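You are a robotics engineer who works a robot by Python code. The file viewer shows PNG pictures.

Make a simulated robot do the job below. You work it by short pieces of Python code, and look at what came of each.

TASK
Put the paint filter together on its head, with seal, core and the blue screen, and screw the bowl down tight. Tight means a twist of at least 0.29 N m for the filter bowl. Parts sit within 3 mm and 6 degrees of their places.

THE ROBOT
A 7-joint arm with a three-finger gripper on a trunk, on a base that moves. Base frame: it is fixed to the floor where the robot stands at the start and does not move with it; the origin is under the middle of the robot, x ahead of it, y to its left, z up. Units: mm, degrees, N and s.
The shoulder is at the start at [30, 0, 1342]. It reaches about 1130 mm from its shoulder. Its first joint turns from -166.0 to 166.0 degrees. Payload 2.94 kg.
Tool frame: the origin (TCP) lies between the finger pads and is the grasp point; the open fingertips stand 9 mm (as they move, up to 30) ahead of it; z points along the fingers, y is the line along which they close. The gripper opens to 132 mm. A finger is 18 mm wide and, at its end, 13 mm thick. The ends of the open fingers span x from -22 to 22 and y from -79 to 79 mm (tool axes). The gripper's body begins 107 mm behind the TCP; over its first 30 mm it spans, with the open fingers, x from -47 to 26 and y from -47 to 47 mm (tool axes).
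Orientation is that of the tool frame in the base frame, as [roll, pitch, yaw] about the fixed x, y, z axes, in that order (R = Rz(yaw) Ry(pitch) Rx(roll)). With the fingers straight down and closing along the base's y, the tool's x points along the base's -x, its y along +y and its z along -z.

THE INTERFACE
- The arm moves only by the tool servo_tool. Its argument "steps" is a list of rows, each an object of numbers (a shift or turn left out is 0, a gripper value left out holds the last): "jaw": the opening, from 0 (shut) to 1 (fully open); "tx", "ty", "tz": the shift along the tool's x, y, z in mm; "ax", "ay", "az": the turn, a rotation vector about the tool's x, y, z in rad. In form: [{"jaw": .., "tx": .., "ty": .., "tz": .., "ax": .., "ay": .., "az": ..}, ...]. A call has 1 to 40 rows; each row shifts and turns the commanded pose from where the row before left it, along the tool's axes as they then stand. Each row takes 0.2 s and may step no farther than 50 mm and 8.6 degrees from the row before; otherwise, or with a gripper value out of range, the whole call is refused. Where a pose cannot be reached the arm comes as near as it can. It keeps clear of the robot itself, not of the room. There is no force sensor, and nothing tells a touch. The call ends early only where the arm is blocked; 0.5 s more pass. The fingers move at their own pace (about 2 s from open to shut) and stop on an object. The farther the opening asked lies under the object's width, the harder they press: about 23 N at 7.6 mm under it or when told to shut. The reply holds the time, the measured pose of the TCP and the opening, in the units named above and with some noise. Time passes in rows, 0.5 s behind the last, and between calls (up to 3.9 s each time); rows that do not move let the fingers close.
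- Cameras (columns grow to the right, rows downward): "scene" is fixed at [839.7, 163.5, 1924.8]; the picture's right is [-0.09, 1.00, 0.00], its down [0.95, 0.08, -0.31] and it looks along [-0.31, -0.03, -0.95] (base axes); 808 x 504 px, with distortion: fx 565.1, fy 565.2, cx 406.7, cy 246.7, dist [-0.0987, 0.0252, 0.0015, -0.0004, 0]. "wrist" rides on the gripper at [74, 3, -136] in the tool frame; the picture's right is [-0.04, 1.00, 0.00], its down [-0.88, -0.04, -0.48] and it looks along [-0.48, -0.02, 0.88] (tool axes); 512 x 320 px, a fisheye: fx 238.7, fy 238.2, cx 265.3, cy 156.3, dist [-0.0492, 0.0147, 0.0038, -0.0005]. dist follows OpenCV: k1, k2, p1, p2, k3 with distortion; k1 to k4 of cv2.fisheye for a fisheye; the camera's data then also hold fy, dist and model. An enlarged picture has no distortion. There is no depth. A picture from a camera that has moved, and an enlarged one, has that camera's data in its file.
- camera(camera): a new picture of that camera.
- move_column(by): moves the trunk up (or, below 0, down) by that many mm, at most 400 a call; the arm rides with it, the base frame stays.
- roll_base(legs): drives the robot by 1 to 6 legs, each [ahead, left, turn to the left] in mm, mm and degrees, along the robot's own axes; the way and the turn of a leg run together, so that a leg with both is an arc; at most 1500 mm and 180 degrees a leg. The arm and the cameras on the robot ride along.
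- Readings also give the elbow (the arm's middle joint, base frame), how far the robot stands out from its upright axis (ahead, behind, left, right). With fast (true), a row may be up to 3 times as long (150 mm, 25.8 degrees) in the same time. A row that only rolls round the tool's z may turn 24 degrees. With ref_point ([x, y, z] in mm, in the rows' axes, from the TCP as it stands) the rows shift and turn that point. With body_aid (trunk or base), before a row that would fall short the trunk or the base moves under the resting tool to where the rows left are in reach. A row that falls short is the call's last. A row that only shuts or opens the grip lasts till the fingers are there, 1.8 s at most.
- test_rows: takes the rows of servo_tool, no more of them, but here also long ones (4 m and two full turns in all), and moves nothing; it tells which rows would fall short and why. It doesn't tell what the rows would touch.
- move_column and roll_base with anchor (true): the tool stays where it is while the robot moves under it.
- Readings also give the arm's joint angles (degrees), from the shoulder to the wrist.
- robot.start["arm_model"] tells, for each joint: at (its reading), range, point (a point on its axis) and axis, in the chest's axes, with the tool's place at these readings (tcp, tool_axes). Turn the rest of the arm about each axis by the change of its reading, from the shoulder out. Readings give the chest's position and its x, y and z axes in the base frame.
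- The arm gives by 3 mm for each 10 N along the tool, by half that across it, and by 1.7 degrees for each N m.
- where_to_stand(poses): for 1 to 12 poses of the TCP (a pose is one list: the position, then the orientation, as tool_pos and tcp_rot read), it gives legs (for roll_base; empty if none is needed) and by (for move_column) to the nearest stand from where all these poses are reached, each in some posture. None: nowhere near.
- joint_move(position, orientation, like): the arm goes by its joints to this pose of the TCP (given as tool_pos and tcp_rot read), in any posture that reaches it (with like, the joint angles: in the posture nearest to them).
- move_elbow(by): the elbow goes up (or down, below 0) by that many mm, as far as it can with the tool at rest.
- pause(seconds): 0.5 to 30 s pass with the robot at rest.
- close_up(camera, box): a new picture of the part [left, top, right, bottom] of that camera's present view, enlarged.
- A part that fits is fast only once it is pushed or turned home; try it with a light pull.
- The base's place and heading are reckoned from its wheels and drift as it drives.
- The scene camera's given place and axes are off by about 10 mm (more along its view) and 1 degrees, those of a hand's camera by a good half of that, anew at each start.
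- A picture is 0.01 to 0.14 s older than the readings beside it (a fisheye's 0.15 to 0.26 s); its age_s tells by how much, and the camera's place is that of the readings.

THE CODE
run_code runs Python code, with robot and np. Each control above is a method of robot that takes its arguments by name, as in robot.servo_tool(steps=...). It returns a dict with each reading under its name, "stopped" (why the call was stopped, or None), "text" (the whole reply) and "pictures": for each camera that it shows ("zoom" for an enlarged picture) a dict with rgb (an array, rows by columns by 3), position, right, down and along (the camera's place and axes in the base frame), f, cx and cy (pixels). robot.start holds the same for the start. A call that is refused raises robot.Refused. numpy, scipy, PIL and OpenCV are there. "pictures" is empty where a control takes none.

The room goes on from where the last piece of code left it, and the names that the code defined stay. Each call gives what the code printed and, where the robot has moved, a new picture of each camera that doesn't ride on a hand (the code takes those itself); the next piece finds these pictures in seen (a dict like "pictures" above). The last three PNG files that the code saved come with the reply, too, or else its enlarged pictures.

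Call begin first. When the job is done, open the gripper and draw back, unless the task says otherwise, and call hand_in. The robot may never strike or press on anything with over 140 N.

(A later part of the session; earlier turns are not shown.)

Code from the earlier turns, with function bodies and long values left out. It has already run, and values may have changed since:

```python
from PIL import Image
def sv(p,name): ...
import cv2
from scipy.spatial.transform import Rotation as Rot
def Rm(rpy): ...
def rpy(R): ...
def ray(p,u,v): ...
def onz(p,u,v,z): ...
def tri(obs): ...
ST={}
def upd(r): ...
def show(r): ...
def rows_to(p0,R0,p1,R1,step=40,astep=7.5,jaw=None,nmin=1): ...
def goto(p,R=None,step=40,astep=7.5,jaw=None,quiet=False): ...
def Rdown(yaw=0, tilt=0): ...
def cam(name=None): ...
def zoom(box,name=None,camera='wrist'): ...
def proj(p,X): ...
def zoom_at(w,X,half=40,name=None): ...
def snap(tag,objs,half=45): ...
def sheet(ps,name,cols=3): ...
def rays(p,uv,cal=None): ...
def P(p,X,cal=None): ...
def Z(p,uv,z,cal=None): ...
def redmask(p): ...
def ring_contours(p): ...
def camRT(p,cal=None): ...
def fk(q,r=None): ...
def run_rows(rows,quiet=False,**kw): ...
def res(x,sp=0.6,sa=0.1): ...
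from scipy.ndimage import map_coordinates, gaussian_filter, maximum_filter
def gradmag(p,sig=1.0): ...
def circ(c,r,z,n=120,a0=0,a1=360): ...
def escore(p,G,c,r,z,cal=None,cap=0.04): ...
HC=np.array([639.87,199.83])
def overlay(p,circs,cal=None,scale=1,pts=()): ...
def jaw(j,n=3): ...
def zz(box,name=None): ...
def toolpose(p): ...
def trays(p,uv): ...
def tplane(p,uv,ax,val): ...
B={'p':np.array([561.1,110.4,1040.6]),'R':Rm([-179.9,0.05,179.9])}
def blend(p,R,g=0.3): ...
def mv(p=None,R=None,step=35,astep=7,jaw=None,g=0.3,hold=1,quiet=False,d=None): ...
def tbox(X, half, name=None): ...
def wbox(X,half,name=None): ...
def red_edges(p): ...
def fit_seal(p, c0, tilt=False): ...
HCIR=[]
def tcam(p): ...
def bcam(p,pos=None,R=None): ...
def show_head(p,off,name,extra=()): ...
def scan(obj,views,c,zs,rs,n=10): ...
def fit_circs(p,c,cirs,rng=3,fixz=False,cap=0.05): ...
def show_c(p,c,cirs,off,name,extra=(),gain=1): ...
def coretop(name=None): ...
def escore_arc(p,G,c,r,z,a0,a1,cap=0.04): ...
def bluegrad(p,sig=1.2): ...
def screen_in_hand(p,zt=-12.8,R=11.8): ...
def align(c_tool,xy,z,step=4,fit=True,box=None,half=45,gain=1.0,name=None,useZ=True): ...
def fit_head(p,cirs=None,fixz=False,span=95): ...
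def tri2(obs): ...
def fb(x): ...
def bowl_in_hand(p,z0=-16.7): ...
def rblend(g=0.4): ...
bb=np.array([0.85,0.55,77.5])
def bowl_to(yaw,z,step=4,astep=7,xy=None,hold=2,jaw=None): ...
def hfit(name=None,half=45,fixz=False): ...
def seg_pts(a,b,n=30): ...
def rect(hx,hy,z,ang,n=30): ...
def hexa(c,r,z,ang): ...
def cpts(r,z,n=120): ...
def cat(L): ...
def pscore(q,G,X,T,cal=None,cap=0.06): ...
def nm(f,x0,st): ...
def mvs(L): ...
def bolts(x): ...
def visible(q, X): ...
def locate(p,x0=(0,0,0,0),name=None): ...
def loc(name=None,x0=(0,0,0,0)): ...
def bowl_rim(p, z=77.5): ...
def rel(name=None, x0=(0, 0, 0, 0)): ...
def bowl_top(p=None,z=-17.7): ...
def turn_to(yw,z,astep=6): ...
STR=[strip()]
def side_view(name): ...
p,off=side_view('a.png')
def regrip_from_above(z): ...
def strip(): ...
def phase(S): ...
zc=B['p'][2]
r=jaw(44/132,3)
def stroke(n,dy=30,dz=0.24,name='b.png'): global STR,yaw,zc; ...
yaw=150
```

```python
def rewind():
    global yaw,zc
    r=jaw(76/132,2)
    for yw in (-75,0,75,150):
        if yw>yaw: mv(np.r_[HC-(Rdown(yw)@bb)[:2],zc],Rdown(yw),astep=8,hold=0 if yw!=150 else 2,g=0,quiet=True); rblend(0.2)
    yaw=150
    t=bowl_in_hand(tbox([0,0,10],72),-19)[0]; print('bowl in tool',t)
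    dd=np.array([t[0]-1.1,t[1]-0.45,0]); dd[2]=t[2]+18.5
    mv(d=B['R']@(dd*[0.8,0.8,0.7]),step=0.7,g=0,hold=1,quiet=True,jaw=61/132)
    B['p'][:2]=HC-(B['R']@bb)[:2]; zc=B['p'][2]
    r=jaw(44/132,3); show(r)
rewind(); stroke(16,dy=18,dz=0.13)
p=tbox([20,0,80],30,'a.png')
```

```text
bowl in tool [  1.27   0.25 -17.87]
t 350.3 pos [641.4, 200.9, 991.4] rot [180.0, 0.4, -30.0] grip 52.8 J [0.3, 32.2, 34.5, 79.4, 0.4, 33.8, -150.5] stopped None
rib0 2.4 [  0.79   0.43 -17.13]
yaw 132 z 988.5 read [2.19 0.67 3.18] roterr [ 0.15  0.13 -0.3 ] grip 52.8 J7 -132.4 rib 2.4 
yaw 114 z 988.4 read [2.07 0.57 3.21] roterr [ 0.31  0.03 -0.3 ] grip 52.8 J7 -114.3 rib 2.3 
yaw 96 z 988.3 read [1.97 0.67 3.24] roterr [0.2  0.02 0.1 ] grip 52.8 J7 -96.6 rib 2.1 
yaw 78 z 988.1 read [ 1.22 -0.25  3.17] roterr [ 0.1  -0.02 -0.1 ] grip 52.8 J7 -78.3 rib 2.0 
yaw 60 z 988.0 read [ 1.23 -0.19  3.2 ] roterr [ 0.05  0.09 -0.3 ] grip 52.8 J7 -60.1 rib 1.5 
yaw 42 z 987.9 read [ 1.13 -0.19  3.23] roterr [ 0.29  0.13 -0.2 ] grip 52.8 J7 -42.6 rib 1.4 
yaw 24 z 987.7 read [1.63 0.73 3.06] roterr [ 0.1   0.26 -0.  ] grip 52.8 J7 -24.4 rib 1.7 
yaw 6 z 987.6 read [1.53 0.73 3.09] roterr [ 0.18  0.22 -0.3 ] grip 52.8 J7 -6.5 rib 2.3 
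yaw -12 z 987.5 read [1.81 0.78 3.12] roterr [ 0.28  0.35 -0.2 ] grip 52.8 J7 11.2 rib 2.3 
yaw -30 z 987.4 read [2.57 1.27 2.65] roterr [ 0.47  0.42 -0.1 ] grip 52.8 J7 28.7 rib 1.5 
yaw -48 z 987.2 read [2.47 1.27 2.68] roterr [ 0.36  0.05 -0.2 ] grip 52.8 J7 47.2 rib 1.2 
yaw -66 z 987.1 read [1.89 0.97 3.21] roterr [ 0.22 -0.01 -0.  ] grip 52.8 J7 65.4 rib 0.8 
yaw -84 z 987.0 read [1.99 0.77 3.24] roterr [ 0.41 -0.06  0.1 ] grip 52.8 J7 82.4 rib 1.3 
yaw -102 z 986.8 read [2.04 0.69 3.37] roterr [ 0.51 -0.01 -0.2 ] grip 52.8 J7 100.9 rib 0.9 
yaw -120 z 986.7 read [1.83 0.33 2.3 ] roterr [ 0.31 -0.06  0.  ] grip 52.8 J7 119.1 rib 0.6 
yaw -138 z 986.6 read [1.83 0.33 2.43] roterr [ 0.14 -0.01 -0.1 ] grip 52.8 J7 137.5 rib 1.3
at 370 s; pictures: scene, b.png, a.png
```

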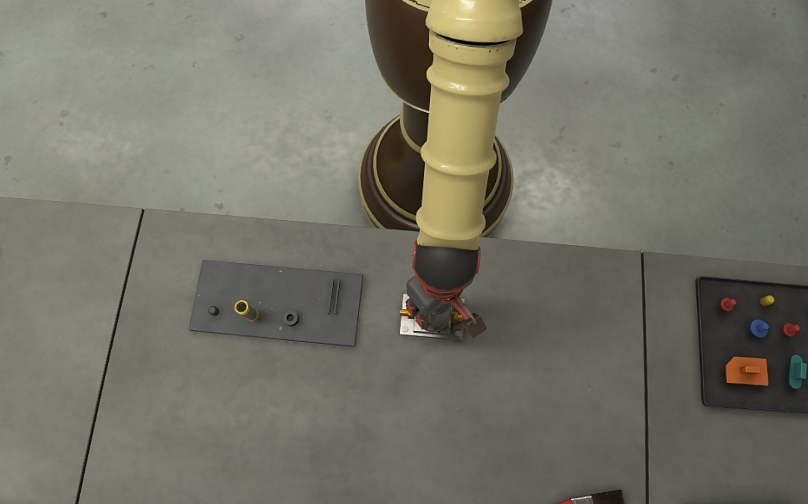

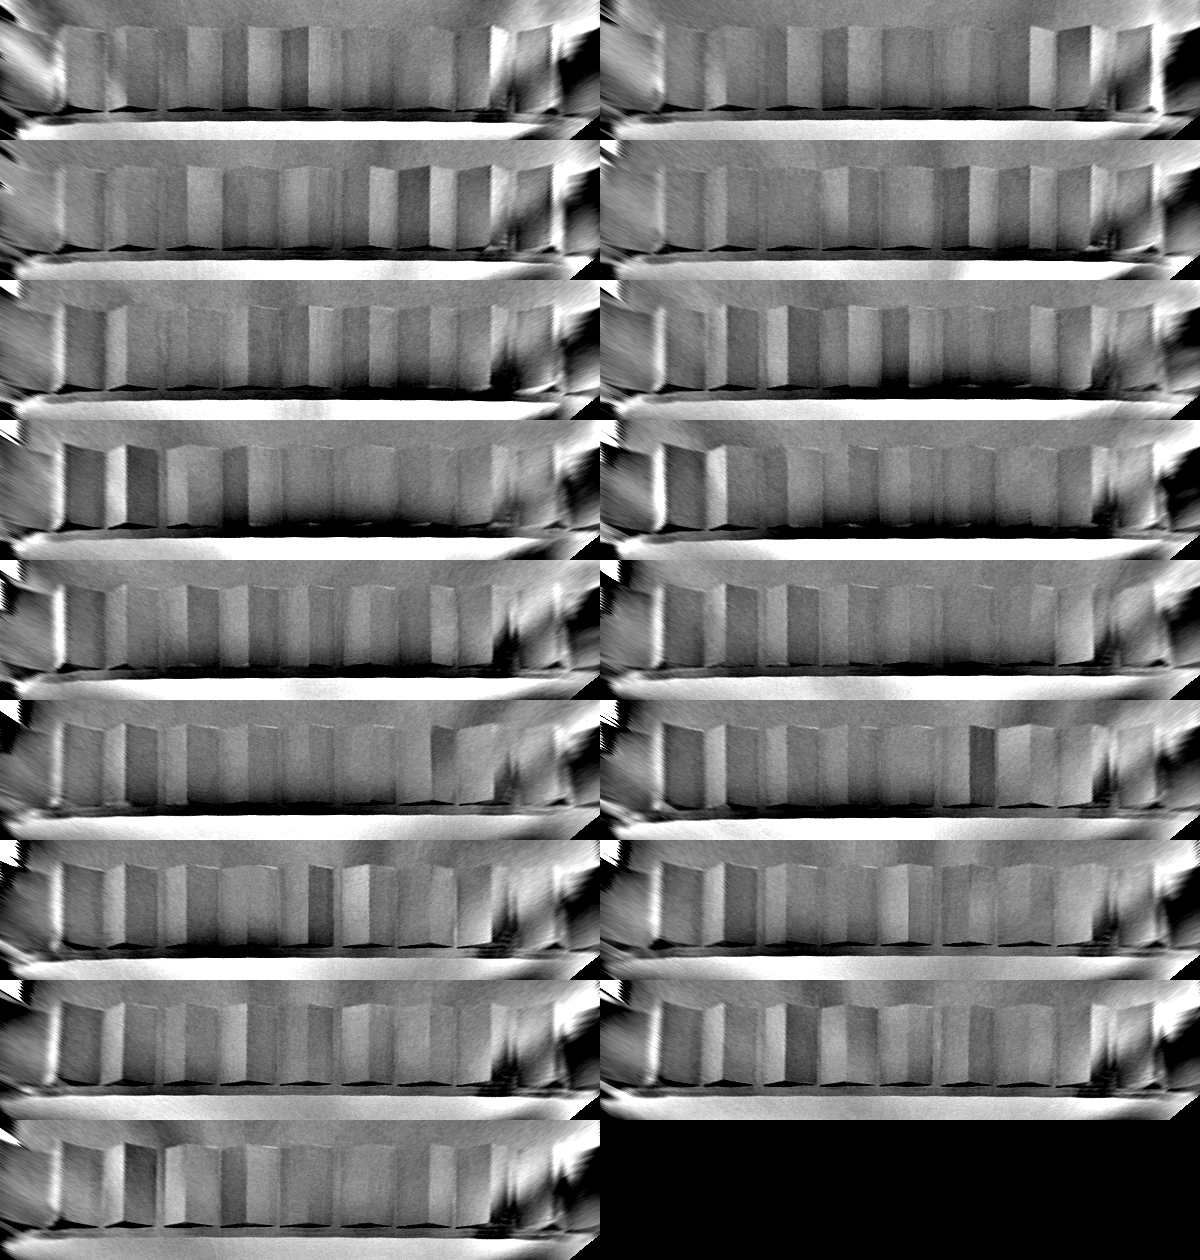

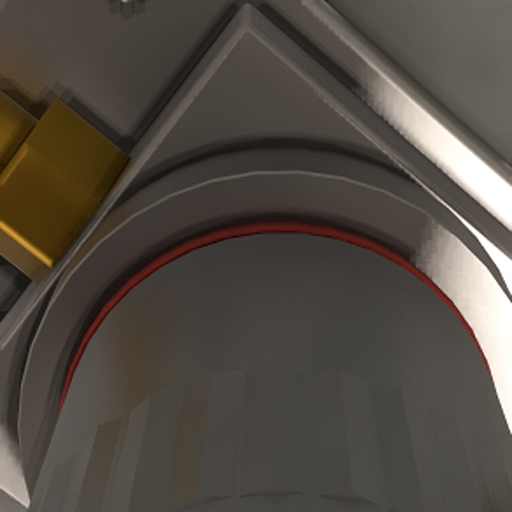

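```python
rewind(); stroke(32,dy=9,dz=0.065)
sheet([np.dstack([s]*3) for s in STR[-6:]],'b.png',2)
p=tbox([20,0,80],30,'a.png')
```

```text
LARGE ERROR time_s: 378.7
tool_pos: [641.4, 201.5, 992.9]
tcp_rot: [179.6, 0.0, -105.0]
grip_width: 75.7
joint angles: [0.3, 32.3, 34.7, 79.0, 0.3, 34.1, -75.4]
elbow: [371.7, 200.7, 1582.6]
joints allow a turn about the tool's z of: [240.0, -90.0]
trunk travel left (down, up): [-408.0, 132.0]
robot x, y, heading: [-2.8, 201.6, 0.0]
stands out: [701.0, 270.0, 276.0, 270.0]
chest position: [8.7, 202.4, 1343.6]
chest axes: [[1.0, 0.0017, -0.0057], [-0.0017, 1.0, -0.0009], [0.0057, 0.0009, 1.0]]
bowl in tool [  1.47   0.76 -16.23]
t 384.3 pos [641.3, 200.9, 989.5] rot [-180.0, -0.3, -30.4] grip 53.3 J [0.2, 31.9, 35.2, 79.3, 0.0, 33.0, -149.7] stopped None
rib0 1.8 [  0.1    0.47 -17.53]
yaw 141 z 984.9 read [1.74 0.01 4.58] roterr [ 0.01 -0.14  0.  ] grip 53.3 J7 -141.2 rib 2.0 
yaw 132 z 984.9 read [ 2.59 -0.13  4.44] roterr [-0.08 -0.21 -0.1 ] grip 53.3 J7 -132.1 rib 1.9 
yaw 123 z 984.8 read [ 2.43 -0.34  4.51] roterr [ 0.05 -0.08 -0.1 ] grip 53.3 J7 -123.3 rib 1.9 
yaw 114 z 984.7 read [ 2.17 -0.43  4.47] roterr [ 0.04 -0.09 -0.1 ] grip 53.3 J7 -114.1 rib 2.0 
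yaw 105 z 984.7 read [ 1.92 -0.39  4.54] roterr [-0.1  -0.03 -0.2 ] grip 53.3 J7 -105.0 rib 1.9 
yaw 96 z 984.6 read [ 1.77 -0.33  4.6 ] roterr [-0.12  0.19 -0.  ] grip 53.3 J7 -96.0 rib 1.8 
yaw 87 z 984.5 read [ 1.54 -0.25  4.67] roterr [-0.09  0.2  -0.  ] grip 52.9 J7 -86.8 rib 2.1 
yaw 78 z 984.5 read [ 1.32 -0.35  4.63] roterr [0.12 0.08 0.1 ] grip 52.9 J7 -78.5 rib 1.9 
yaw 69 z 984.4 read [ 1.11 -0.03  4.7 ] roterr [-0.15  0.17 -0.  ] grip 52.9 J7 -68.9 rib 1.7 
yaw 60 z 984.3 read [1.03 0.01 4.66] roterr [-0.07  0.27  0.2 ] grip 52.9 J7 -60.1 rib 1.4 
yaw 51 z 984.3 read [0.07 0.06 5.03] roterr [-0.03  0.28  0.1 ] grip 52.9 J7 -51.1 rib 1.1 
yaw 42 z 984.2 read [-0.07  0.31  4.99] roterr [-0.12  0.43 -0.2 ] grip 52.9 J7 -41.9 rib 0.9 
yaw 33 z 984.1 read [-0.18  0.47  5.06] roterr [-0.05  0.44 -0.  ] grip 52.9 J7 -33.2 rib 1.3 
yaw 24 z 984.1 read [-0.17  0.63  5.02] roterr [ 0.06  0.36 -0.  ] grip 52.9 J7 -24.4 rib 1.0 
yaw 15 z 984.0 read [-0.13  0.88  5.09] roterr [-0.13  0.48  0.1 ] grip 52.9 J7 -15.4 rib 1.8 
yaw 6 z 983.9 read [-0.17  1.03  5.05] roterr [ 0.04  0.61 -0.2 ] grip 52.9 J7 -6.2 rib 1.5 
yaw -3 z 983.9 read [-0.09  1.16  5.12] roterr [0.23 0.59 0.3 ] grip 52.9 J7 2.3 rib 1.0 
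yaw -12 z 983.8 read [0.01 1.38 5.08] roterr [ 0.22  0.57 -0.  ] grip 52.9 J7 11.3 rib 1.7 
yaw -21 z 983.8 read [-0.07  1.49  5.15] roterr [ 0.33  0.3  -0.1 ] grip 52.9 J7 20.1 rib 0.4 
yaw -30 z 983.7 read [0.07 1.67 5.11] roterr [ 0.24  0.21 -0.1 ] grip 52.9 J7 29.1 rib 0.6 
yaw -39 z 983.6 read [0.12 1.53 5.28] roterr [ 0.56  0.06 -0.1 ] grip 52.9 J7 38.0 rib 0.5 
yaw -48 z 983.6 read [0.37 1.67 5.24] roterr [ 0.44  0.26 -0.2 ] grip 52.9 J7 46.9 rib 0.0 
yaw -57 z 983.5 read [0.53 1.68 5.21] roterr [ 0.42  0.27 -0.1 ] grip 52.9 J7 55.8 rib 0.3 
yaw -66 z 983.4 read [0.69 1.77 5.27] roterr [ 0.37  0.16 -0.1 ] grip 52.9 J7 65.1 rib -0.3 
yaw -75 z 983.4 read [0.94 1.73 5.24] roterr [0.33 0.3  0.2 ] grip 52.9 J7 73.7 rib -0.7 
resistance or slip
at 407 s; pictures: scene, b.png, a.png
```

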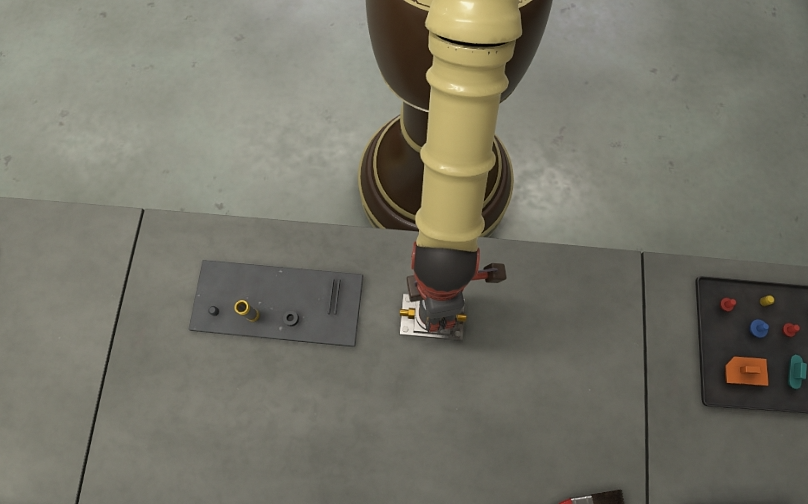

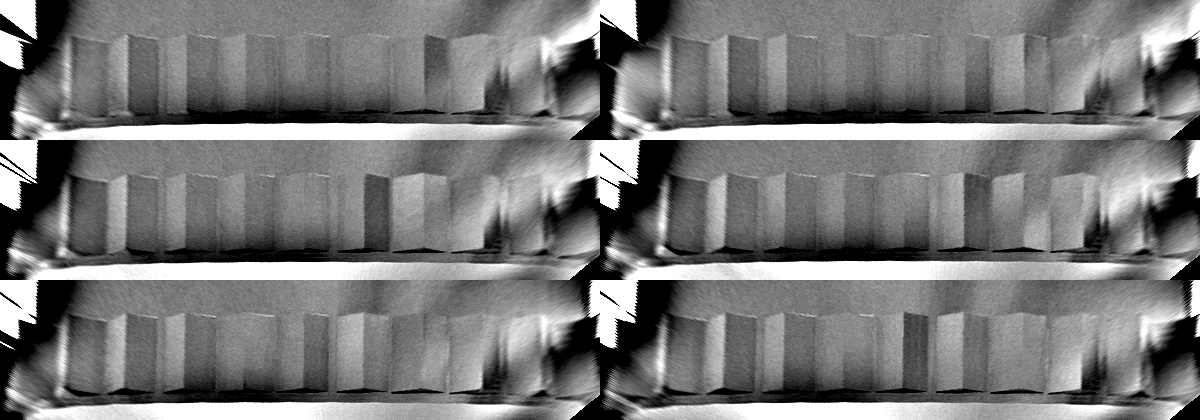

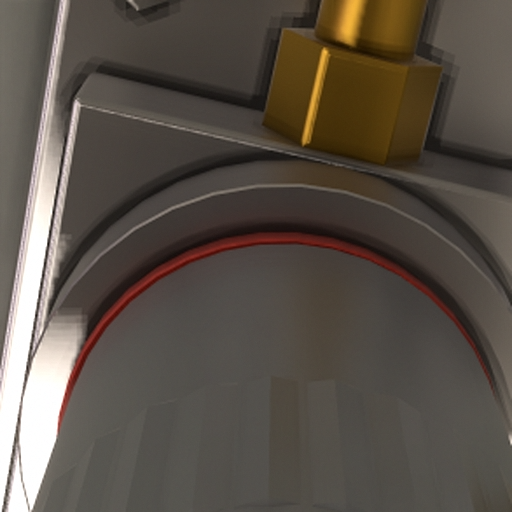

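```python
phase_c=phase
def phase(S):
    a=np.arange(-60,60,0.2); m=(a>-24)&(a<24)
    prof=np.abs(np.gradient(gaussian_filter(S[45:95].astype(float).mean(0),1)))
    f=np.angle((prof[m]-prof[m].mean())@np.exp(2j*np.pi*a[m]/6))*6/2/np.pi
    c=phase_c(S); k=np.round((c-f)/6); return (f+6*k+6)%12-6
print([round(float(phase(s)),1) for s in STR])
B['p'][2]+=5; zc+=5
stroke(13,dy=6,dz=0.04)
p=tbox([20,0,80],30,'a.png')
```

```text
[1.6, 1.7, 1.6, 1.7, 1.3, 1.2, 1.1, 1.3, 1.1, 1.5, 1.4, 1.3, 1.4, 1.3, 1.4, 1.2, 1.3, 1.3, 1.3, 1.2, 1.2, 1.1, 0.7, 0.8, 0.7, 0.5]
rib0 0.5 [  0.59   0.42 -17.25]
yaw -81 z 988.3 read [1.04 1.8  0.28] roterr [ 0.28  0.15 -0.1 ] grip 52.9 J7 80.1 rib 0.7 
yaw -87 z 988.3 read [1.13 1.55 0.32] roterr [0.7  0.04 0.2 ] grip 52.9 J7 85.3 rib 0.7 
yaw -93 z 988.2 read [1.22 1.49 0.36] roterr [0.5  0.07 0.  ] grip 52.9 J7 91.6 rib 0.3 
yaw -99 z 988.2 read [1.31 1.52 0.4 ] roterr [0.11 0.08 0.3 ] grip 52.9 J7 98.0 rib -0.2 
yaw -105 z 988.2 read [1.38 1.35 0.44] roterr [0.46 0.19 0.6 ] grip 53.0 J7 103.5 rib -0.4 
yaw -111 z 988.1 read [1.55 1.37 0.48] roterr [0.2  0.25 0.7 ] grip 53.0 J7 109.4 rib -0.6 
yaw -117 z 988.1 read [3.21 1.98 0.02] roterr [0.09 0.18 0.3 ] grip 53.0 J7 116.0 rib 5.6 
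resistance or slip
at 413 s; pictures: scene, b.png, a.png
```

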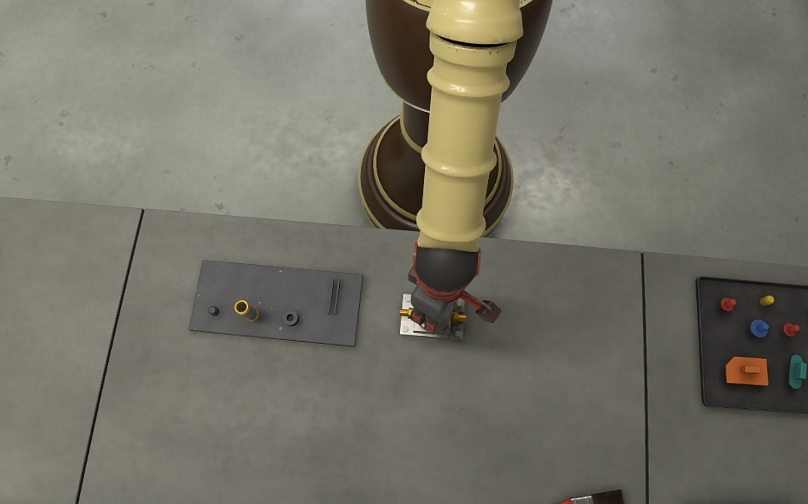

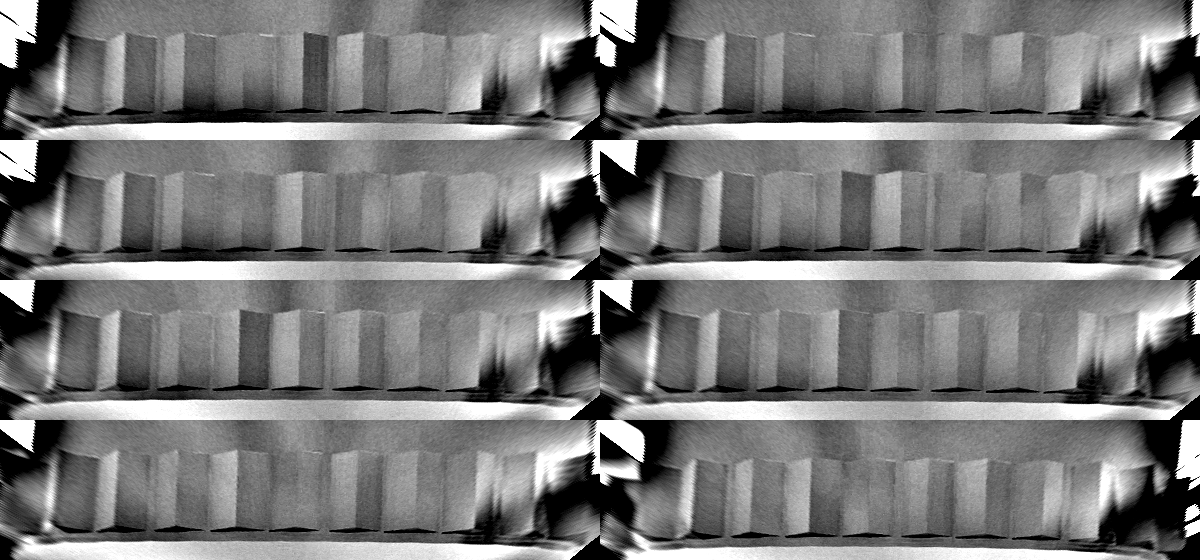

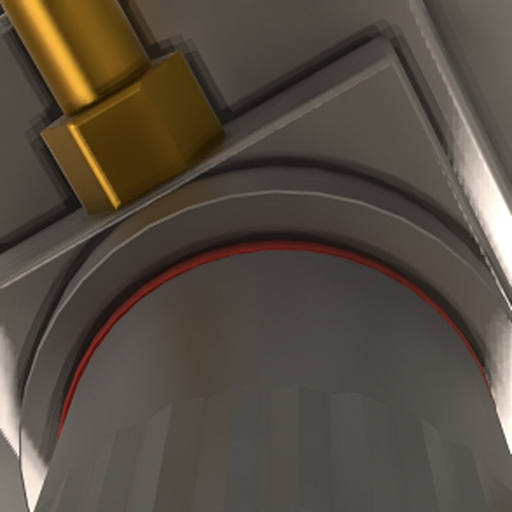

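```python
def plan_img(p,z=872):
    q=bcam(p); g=np.arange(-70,70,0.25); Xg,Yg=np.meshgrid(g,g)
    X=np.c_[Xg.ravel()+HC[0],Yg.ravel()+HC[1],np.full(Xg.size,z)]
    uv=P(q,X); im=np.log(p['rgb'].astype(float).mean(2)+15)
    I=map_coordinates(im,[uv[:,1],uv[:,0]],order=1).reshape(Xg.shape)
    Xt=(X-B['p'])@B['R']
    ok=visible(q,X)&(Xt[:,0]>5)&(np.hypot(Xg,Yg).ravel()>36)
    I=gaussian_filter(I,1.5)-gaussian_filter(I,8)
    return I.astype(np.float32),cv2.erode(ok.reshape(Xg.shape).astype(np.uint8),np.ones((15,15),np.uint8))
def dyaw(p1,p2):
    I1,m=plan_img(p1); I2,_=plan_img(p2)
    W=np.eye(2,3,dtype=np.float32)
    cc,W=cv2.findTransformECC(I1,I2,W,cv2.MOTION_EUCLIDEAN,(cv2.TERM_CRITERIA_EPS|cv2.TERM_CRITERIA_COUNT,200,1e-7),m,3)
    # world seems to turn by +a when the hand turns by -a (clockwise)
    return round(float(np.degrees(np.arctan2(W[1,0],W[0,0]))),3),round(cc,3)
def hp(): return wbox([*HC,890],62)
def spring_back():
    r=upd(robot.pause(seconds=0.5)); y1=r['tcp_rot'][2]; j1=r['joint angles'][6]; p1=hp()
    r=jaw(64/132,2); p2=hp(); y2=r['tcp_rot'][2]
    print('spring-back clockwise: picture',dyaw(p1,p2),'reading %.2f'%((y1-y2+180)%360-180),'J7',j1,r['joint angles'][6])
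spring_back()
p2=hp(); r=jaw(64/132,2); p3=hp(); print('no-load repeat',dyaw(p2,p3))
rewind(); 
stroke(8,dy=3,dz=0.0)
```

```text
spring-back clockwise: picture (0.158, 0.964) reading 0.10 J7 116.1 116.2
no-load repeat (-0.016, 0.996)
bowl in tool [ -0.67   0.48 -16.37]
t 428.6 pos [642.3, 199.9, 989.4] rot [179.8, 0.0, -30.0] grip 52.6 J [0.2, 32.2, 35.3, 78.8, 0.0, 33.6, -150.1] stopped None
rib0 -4.0 [  0.38   0.22 -17.11]
yaw 147 z 986.6 read [ 2.74 -0.85  2.81] roterr [-0.06  0.28  0.6 ] grip 52.6 J7 -147.7 rib -4.0 
yaw 144 z 986.6 read [ 2.69 -0.87  2.81] roterr [ 0.02 -0.14  0.8 ] grip 52.6 J7 -144.8 rib -4.1 
resistance or slip
at 430 s; pictures: scene, b.png
```

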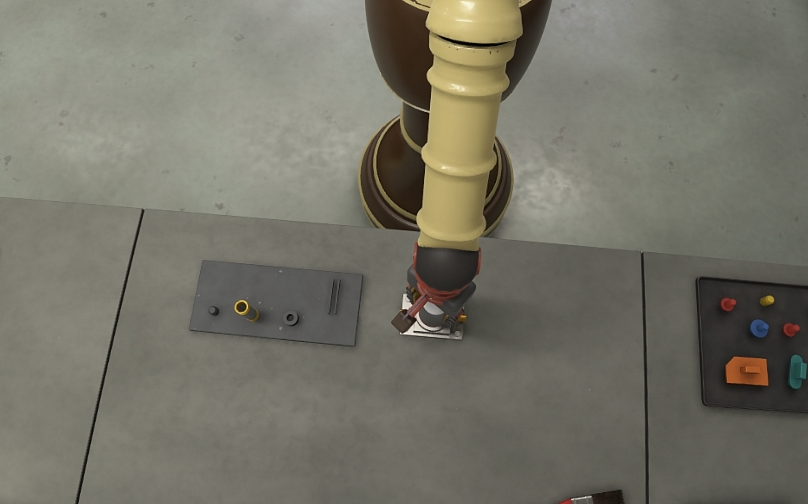

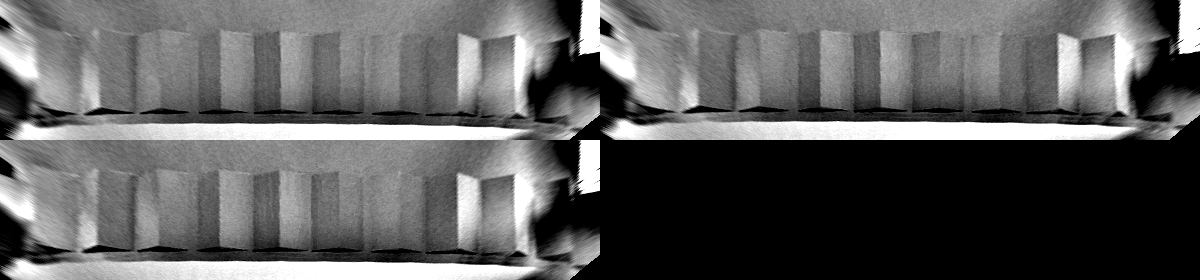

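```python
B['p'][2]+=2.8; zc+=2.8
def push(n,dy=3):
    global yaw,zc,STR
    STR=[strip()]; last=phase(STR[0]); slip=0; tot=0
    for i in range(n):
        yaw-=dy; zc-=0.01; S,e=turn_to(yaw,zc); STR.append(S); ph=phase(S)
        dp=(ph-last+8)%12-8; last=ph; slip-=dp; tot+=dy
        print('      hand %d, bowl %.1f, lag %.2f'%(tot,tot-slip,e[2]),'top',bowl_top(z=-17.1))
        if slip>10 or e[2]>2.5: break
    sheet([np.dstack([s]*3) for s in STR],'b.png',2)
push(14)
```

```text
yaw 141 z 989.4 read [ 2.74 -0.89 -0.08] roterr [-0.02  0.14  1.1 ] grip 52.6 J7 -141.9 rib -4.3 
      hand 3, bowl 2.8, lag 1.10 top [0.34 0.26]
yaw 138 z 989.4 read [ 2.29 -0.61 -0.17] roterr [-0.06 -0.22  0.2 ] grip 53.4 J7 -138.2 rib -5.8 
      hand 6, bowl 4.3, lag 0.20 top [0.29 0.18]
yaw 135 z 989.4 read [ 2.14  0.38 -1.26] roterr [0.28 0.14 0.4 ] grip 52.7 J7 -136.1 rib 3.5 
      hand 9, bowl 4.6, lag 0.40 top [1.43 0.35]
yaw 132 z 989.3 read [ 2.39  0.17 -1.15] roterr [0.22 0.06 0.5 ] grip 52.7 J7 -133.0 rib 0.7 
      hand 12, bowl 4.8, lag 0.50 top [0.85 0.43]
yaw 129 z 989.3 read [ 1.94  0.16 -0.14] roterr [0.08 0.06 0.7 ] grip 52.7 J7 -129.9 rib -1.6 
      hand 15, bowl 5.5, lag 0.70 top [0.5  0.56]
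yaw 126 z 989.3 read [ 2.08 -0.04 -0.03] roterr [-0.18  0.24  0.7 ] grip 52.7 J7 -126.7 rib -4.4 
      hand 18, bowl 5.7, lag 0.70 top [0.29 0.65]
at 434 s; pictures: scene, b.png
```

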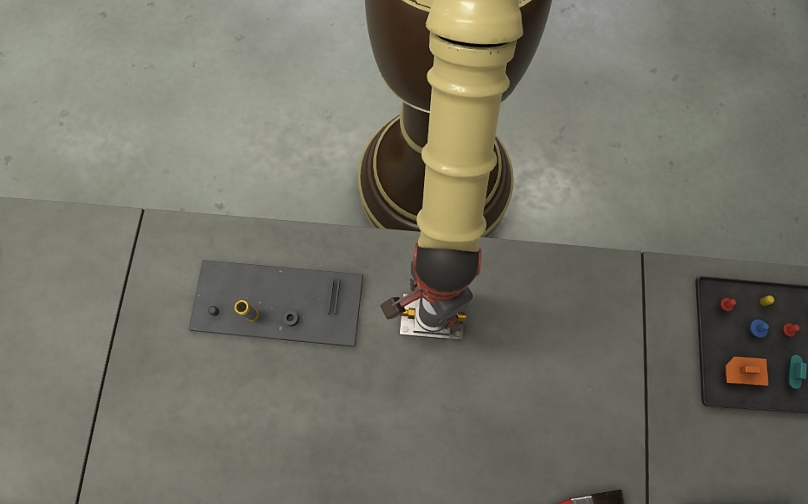

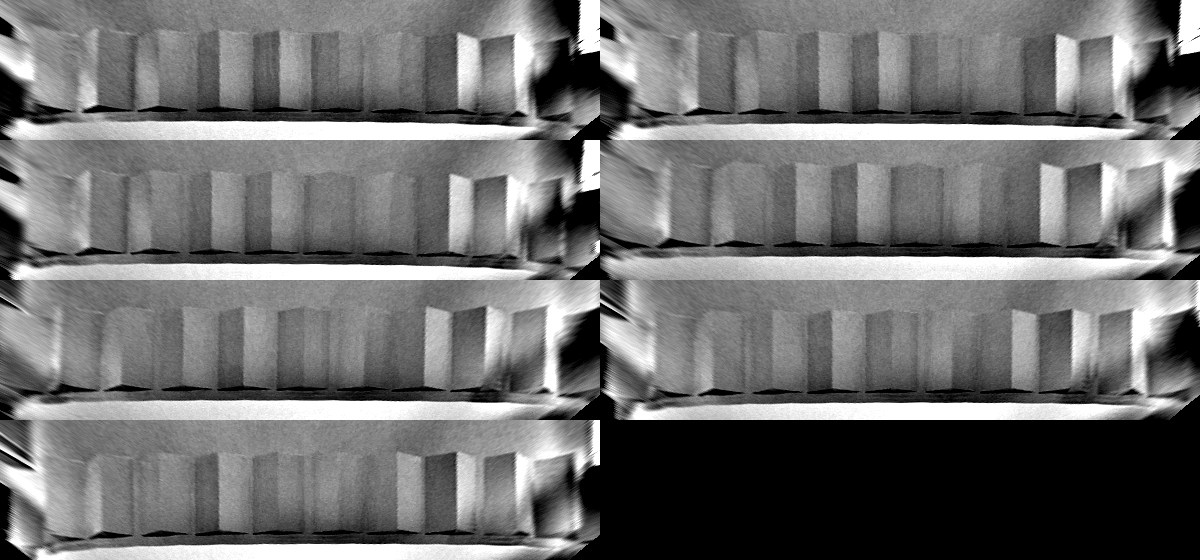

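```python
spring_back()
rewind()
# take up any slack clockwise with a loose hand, then grip
r=jaw(61/132,1); yaw-=3; turn_to(yaw,zc); r=jaw(44/132,3)
def fixed_hp():
    return wbox([*HC,890],62)
B0=(B['p'].copy(),B['R'].copy()); p0=hp(); ph0=phase(strip()); last=ph0; slip=0
for i in range(1,8):
    yaw-=1
    R=Rdown(yaw); mv(np.r_[HC-(R@bb)[:2],zc],R,hold=1,g=0,quiet=True)
    p1=hp(); ph=phase(strip()); slip-=(ph-last+8)%12-8; last=ph
    Bk=(B['p'].copy(),B['R'].copy()); B['p'],B['R']=B0; a=dyaw(p0,p1); B['p'],B['R']=Bk
    e=np.degrees(Rot.from_matrix(ST['R']@R.T).as_rotvec())[2]
    print('asked',i,'hand turned %.2f'%a[0],'lag %.2f => %.2f N m'%(i-a[0],(i-a[0])/1.7),'read lag %.2f'%e,'bowl turned %.1f'%(a[0]-slip),'cc',a[1])
spring_back()
```

```text
spring-back clockwise: picture (0.675, 0.992) reading 0.50 J7 -126.5 -126.3
bowl in tool [  1.04   0.77 -18.05]
t 441.5 pos [640.8, 200.2, 988.1] rot [-179.9, 0.1, -30.2] grip 53.1 J [0.3, 32.0, 35.5, 79.0, 0.4, 33.2, -150.3] stopped None
yaw 147 z 989.0 read [ 1.84 -0.95 -1.32] roterr [-0.03  0.14  0.3 ] grip 60.4 J7 -147.5 rib 3.5 
asked 1 hand turned 0.15 lag 0.85 => 0.50 N m read lag 0.10 bowl turned 0.1 cc 0.998
asked 2 hand turned 0.74 lag 1.26 => 0.74 N m read lag 0.60 bowl turned 0.2 cc 0.998
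asked 3 hand turned 2.15 lag 0.85 => 0.50 N m read lag 0.30 bowl turned 0.4 cc 0.98
asked 4 hand turned 3.02 lag 0.98 => 0.58 N m read lag 0.60 bowl turned 0.6 cc 0.934
asked 5 hand turned 3.96 lag 1.04 => 0.61 N m read lag 0.50 bowl turned 0.7 cc 0.878
Traceback (most recent call last):
  File "code78", line 13, in <module>
    Bk=(B['p'].copy(),B['R'].copy()); B['p'],B['R']=B0; a=dyaw(p0,p1); B['p'],B['R']=Bk
                                                          ~~~~^^^^^^^
  File "code76", line 14, in dyaw
    cc,W=cv2.findTransformECC(I1,I2,W,cv2.MOTION_EUCLIDEAN,(cv2.TERM_CRITERIA_EPS|cv2.TERM_CRITERIA_COUNT,200,1e-7),m,3)
         ~~~~~~~~~~~~~~~~~~~~^^^^^^^^^^^^^^^^^^^^^^^^^^^^^^^^^^^^^^^^^^^^^^^^^^^^^^^^^^^^^^^^^^^^^^^^^^^^^^^^^^^^^^^^^^^
cv2.error: OpenCV(4.12.0) /io/opencv/modules/video/src/ecc.cpp:589: error: (-7:Iterations do not converge) The algorithm stopped before its convergence. The correlation is going to be minimized. Images may be uncorrelated or non-overlapped in function 'findTransformECC'
at 448 s; pictures: scene, 736_zoom.png, 738_zoom.png, 739_zoom.png
```

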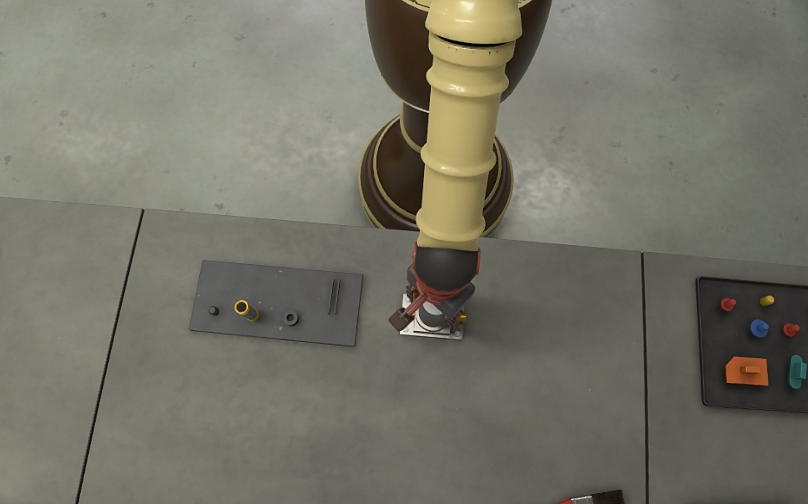

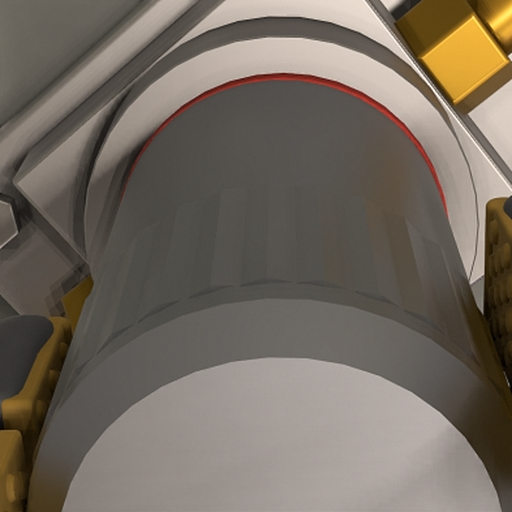

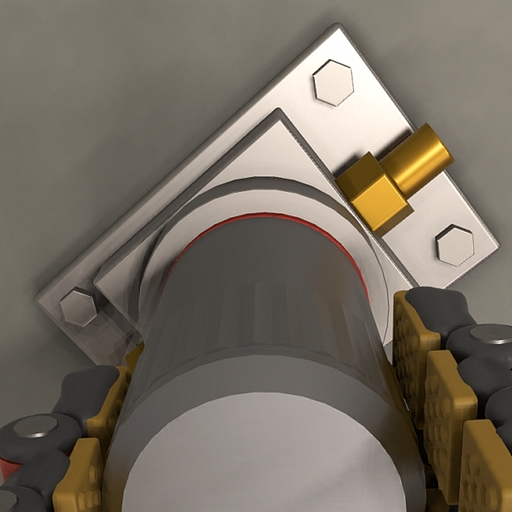

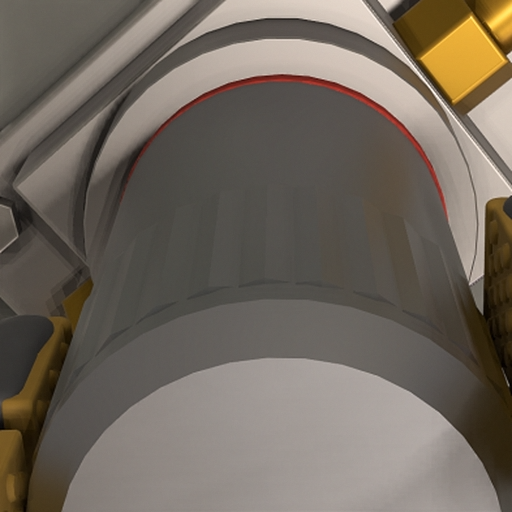

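```python
B['p'],B['R']=Bk
spring_back()
r=jaw(90/132,2)
mv(d=[0,0,68],step=15,g=0,quiet=True); 
mv(None,Rdown(70),astep=8,g=0,quiet=True,hold=0); mv(None,Rdown(0),astep=8,g=0,quiet=True,jaw=1); rblend(); show(ST['r'])
B['p']=ST['p']-[1.5,0.6,0]
p,off=side_view('a.png')
wbox([HC[0]-25,HC[1],910],24,'b.png');
```

```text
spring-back clockwise: picture (0.524, 0.994) reading 0.50 J7 -141.8 -141.1
t 457.5 pos [641.0, 200.2, 1055.5] rot [179.8, -0.1, 179.8] grip 132.4 J [0.3, 26.2, 33.2, 81.6, 0.4, 38.7, -0.3] stopped None
t 460.3 aim [520. 200. 975.] err [ 2.7  2.2 -0.5] rot err [ 0.1 -0.  -0.2] grip 131.6 J [0.3, 20.1, 43.4, 95.0, 0.4, 21.3, -0.5]
[-1.41 -0.16  0.33] 4.032390025485149
mouth candidates [(np.float64(906.6), np.float64(0.95)), (np.float64(908.4), np.float64(0.64)), (np.float64(909.4), np.float64(0.48))]
top 1004.6000000000015 0.4290983714704544
at 460 s; pictures: scene, a.png, b.png
```

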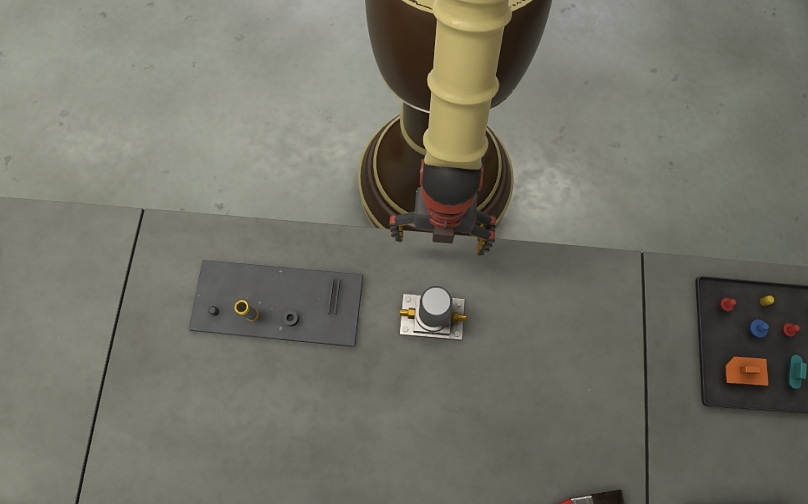

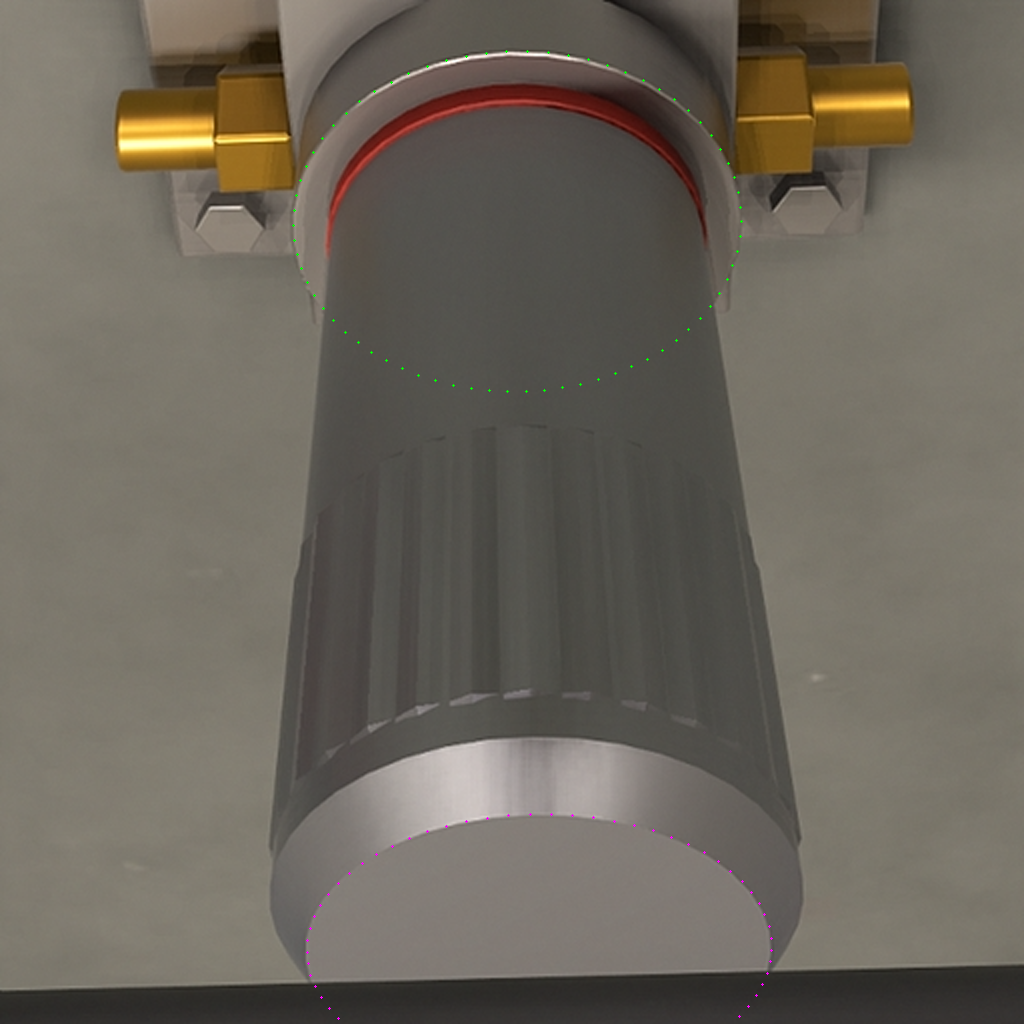

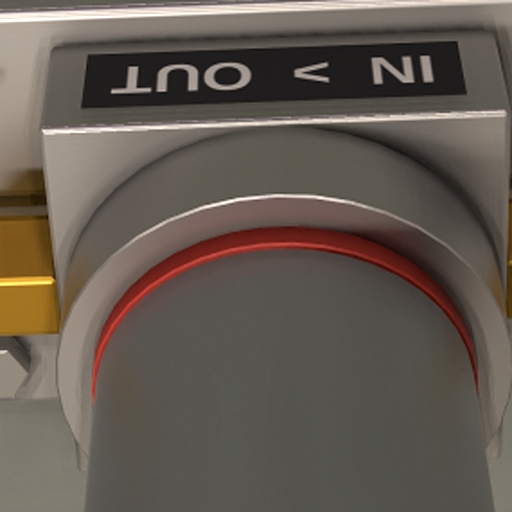

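```python
mv([500,200,1100],Rdown(),g=0,quiet=True)
mv([440,200,1190],Rdown(),g=0,jaw=1,hold=2,quiet=True)
r=robot.pause(seconds=3); show(r)
zoom([180,240,500,380],'a.png','scene');
```

```text
t 466.6 pos [441.5, 201.3, 1190.3] rot [179.9, 0.0, 179.8] grip 131.6 J [0.3, -7.8, 34.0, 113.2, 0.2, 40.5, -0.3] stopped None
at 467 s; pictures: scene, a.png
```

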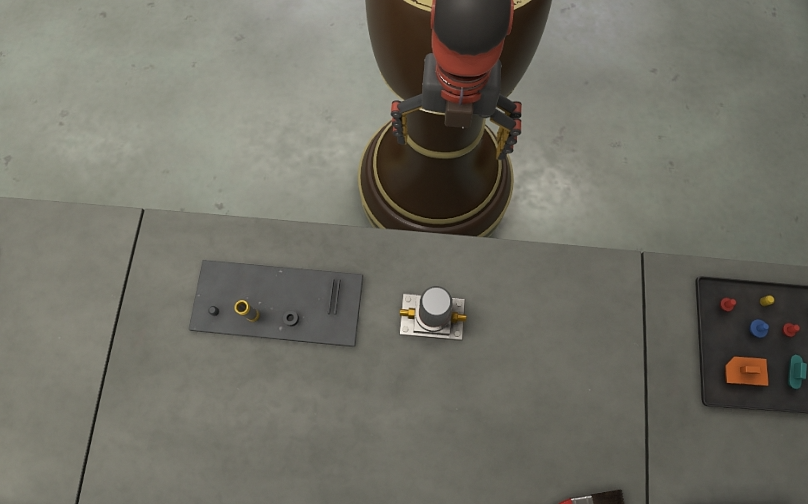

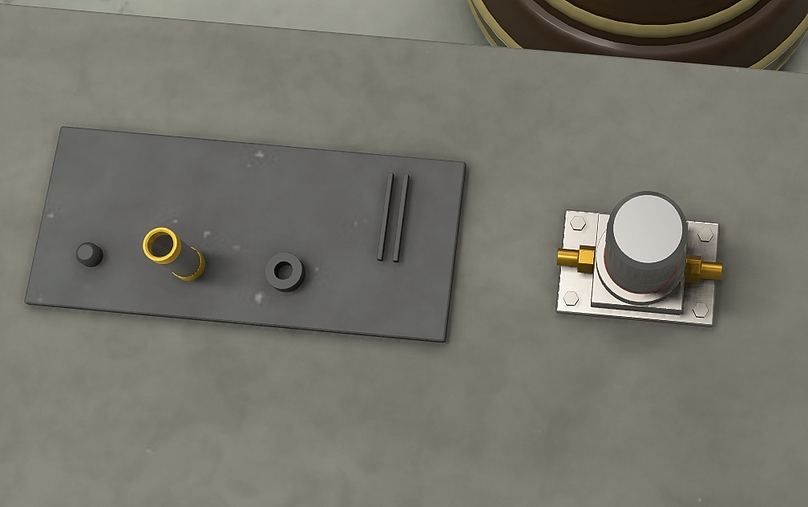

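Request:
hand_in()

```text
Handed in.
```

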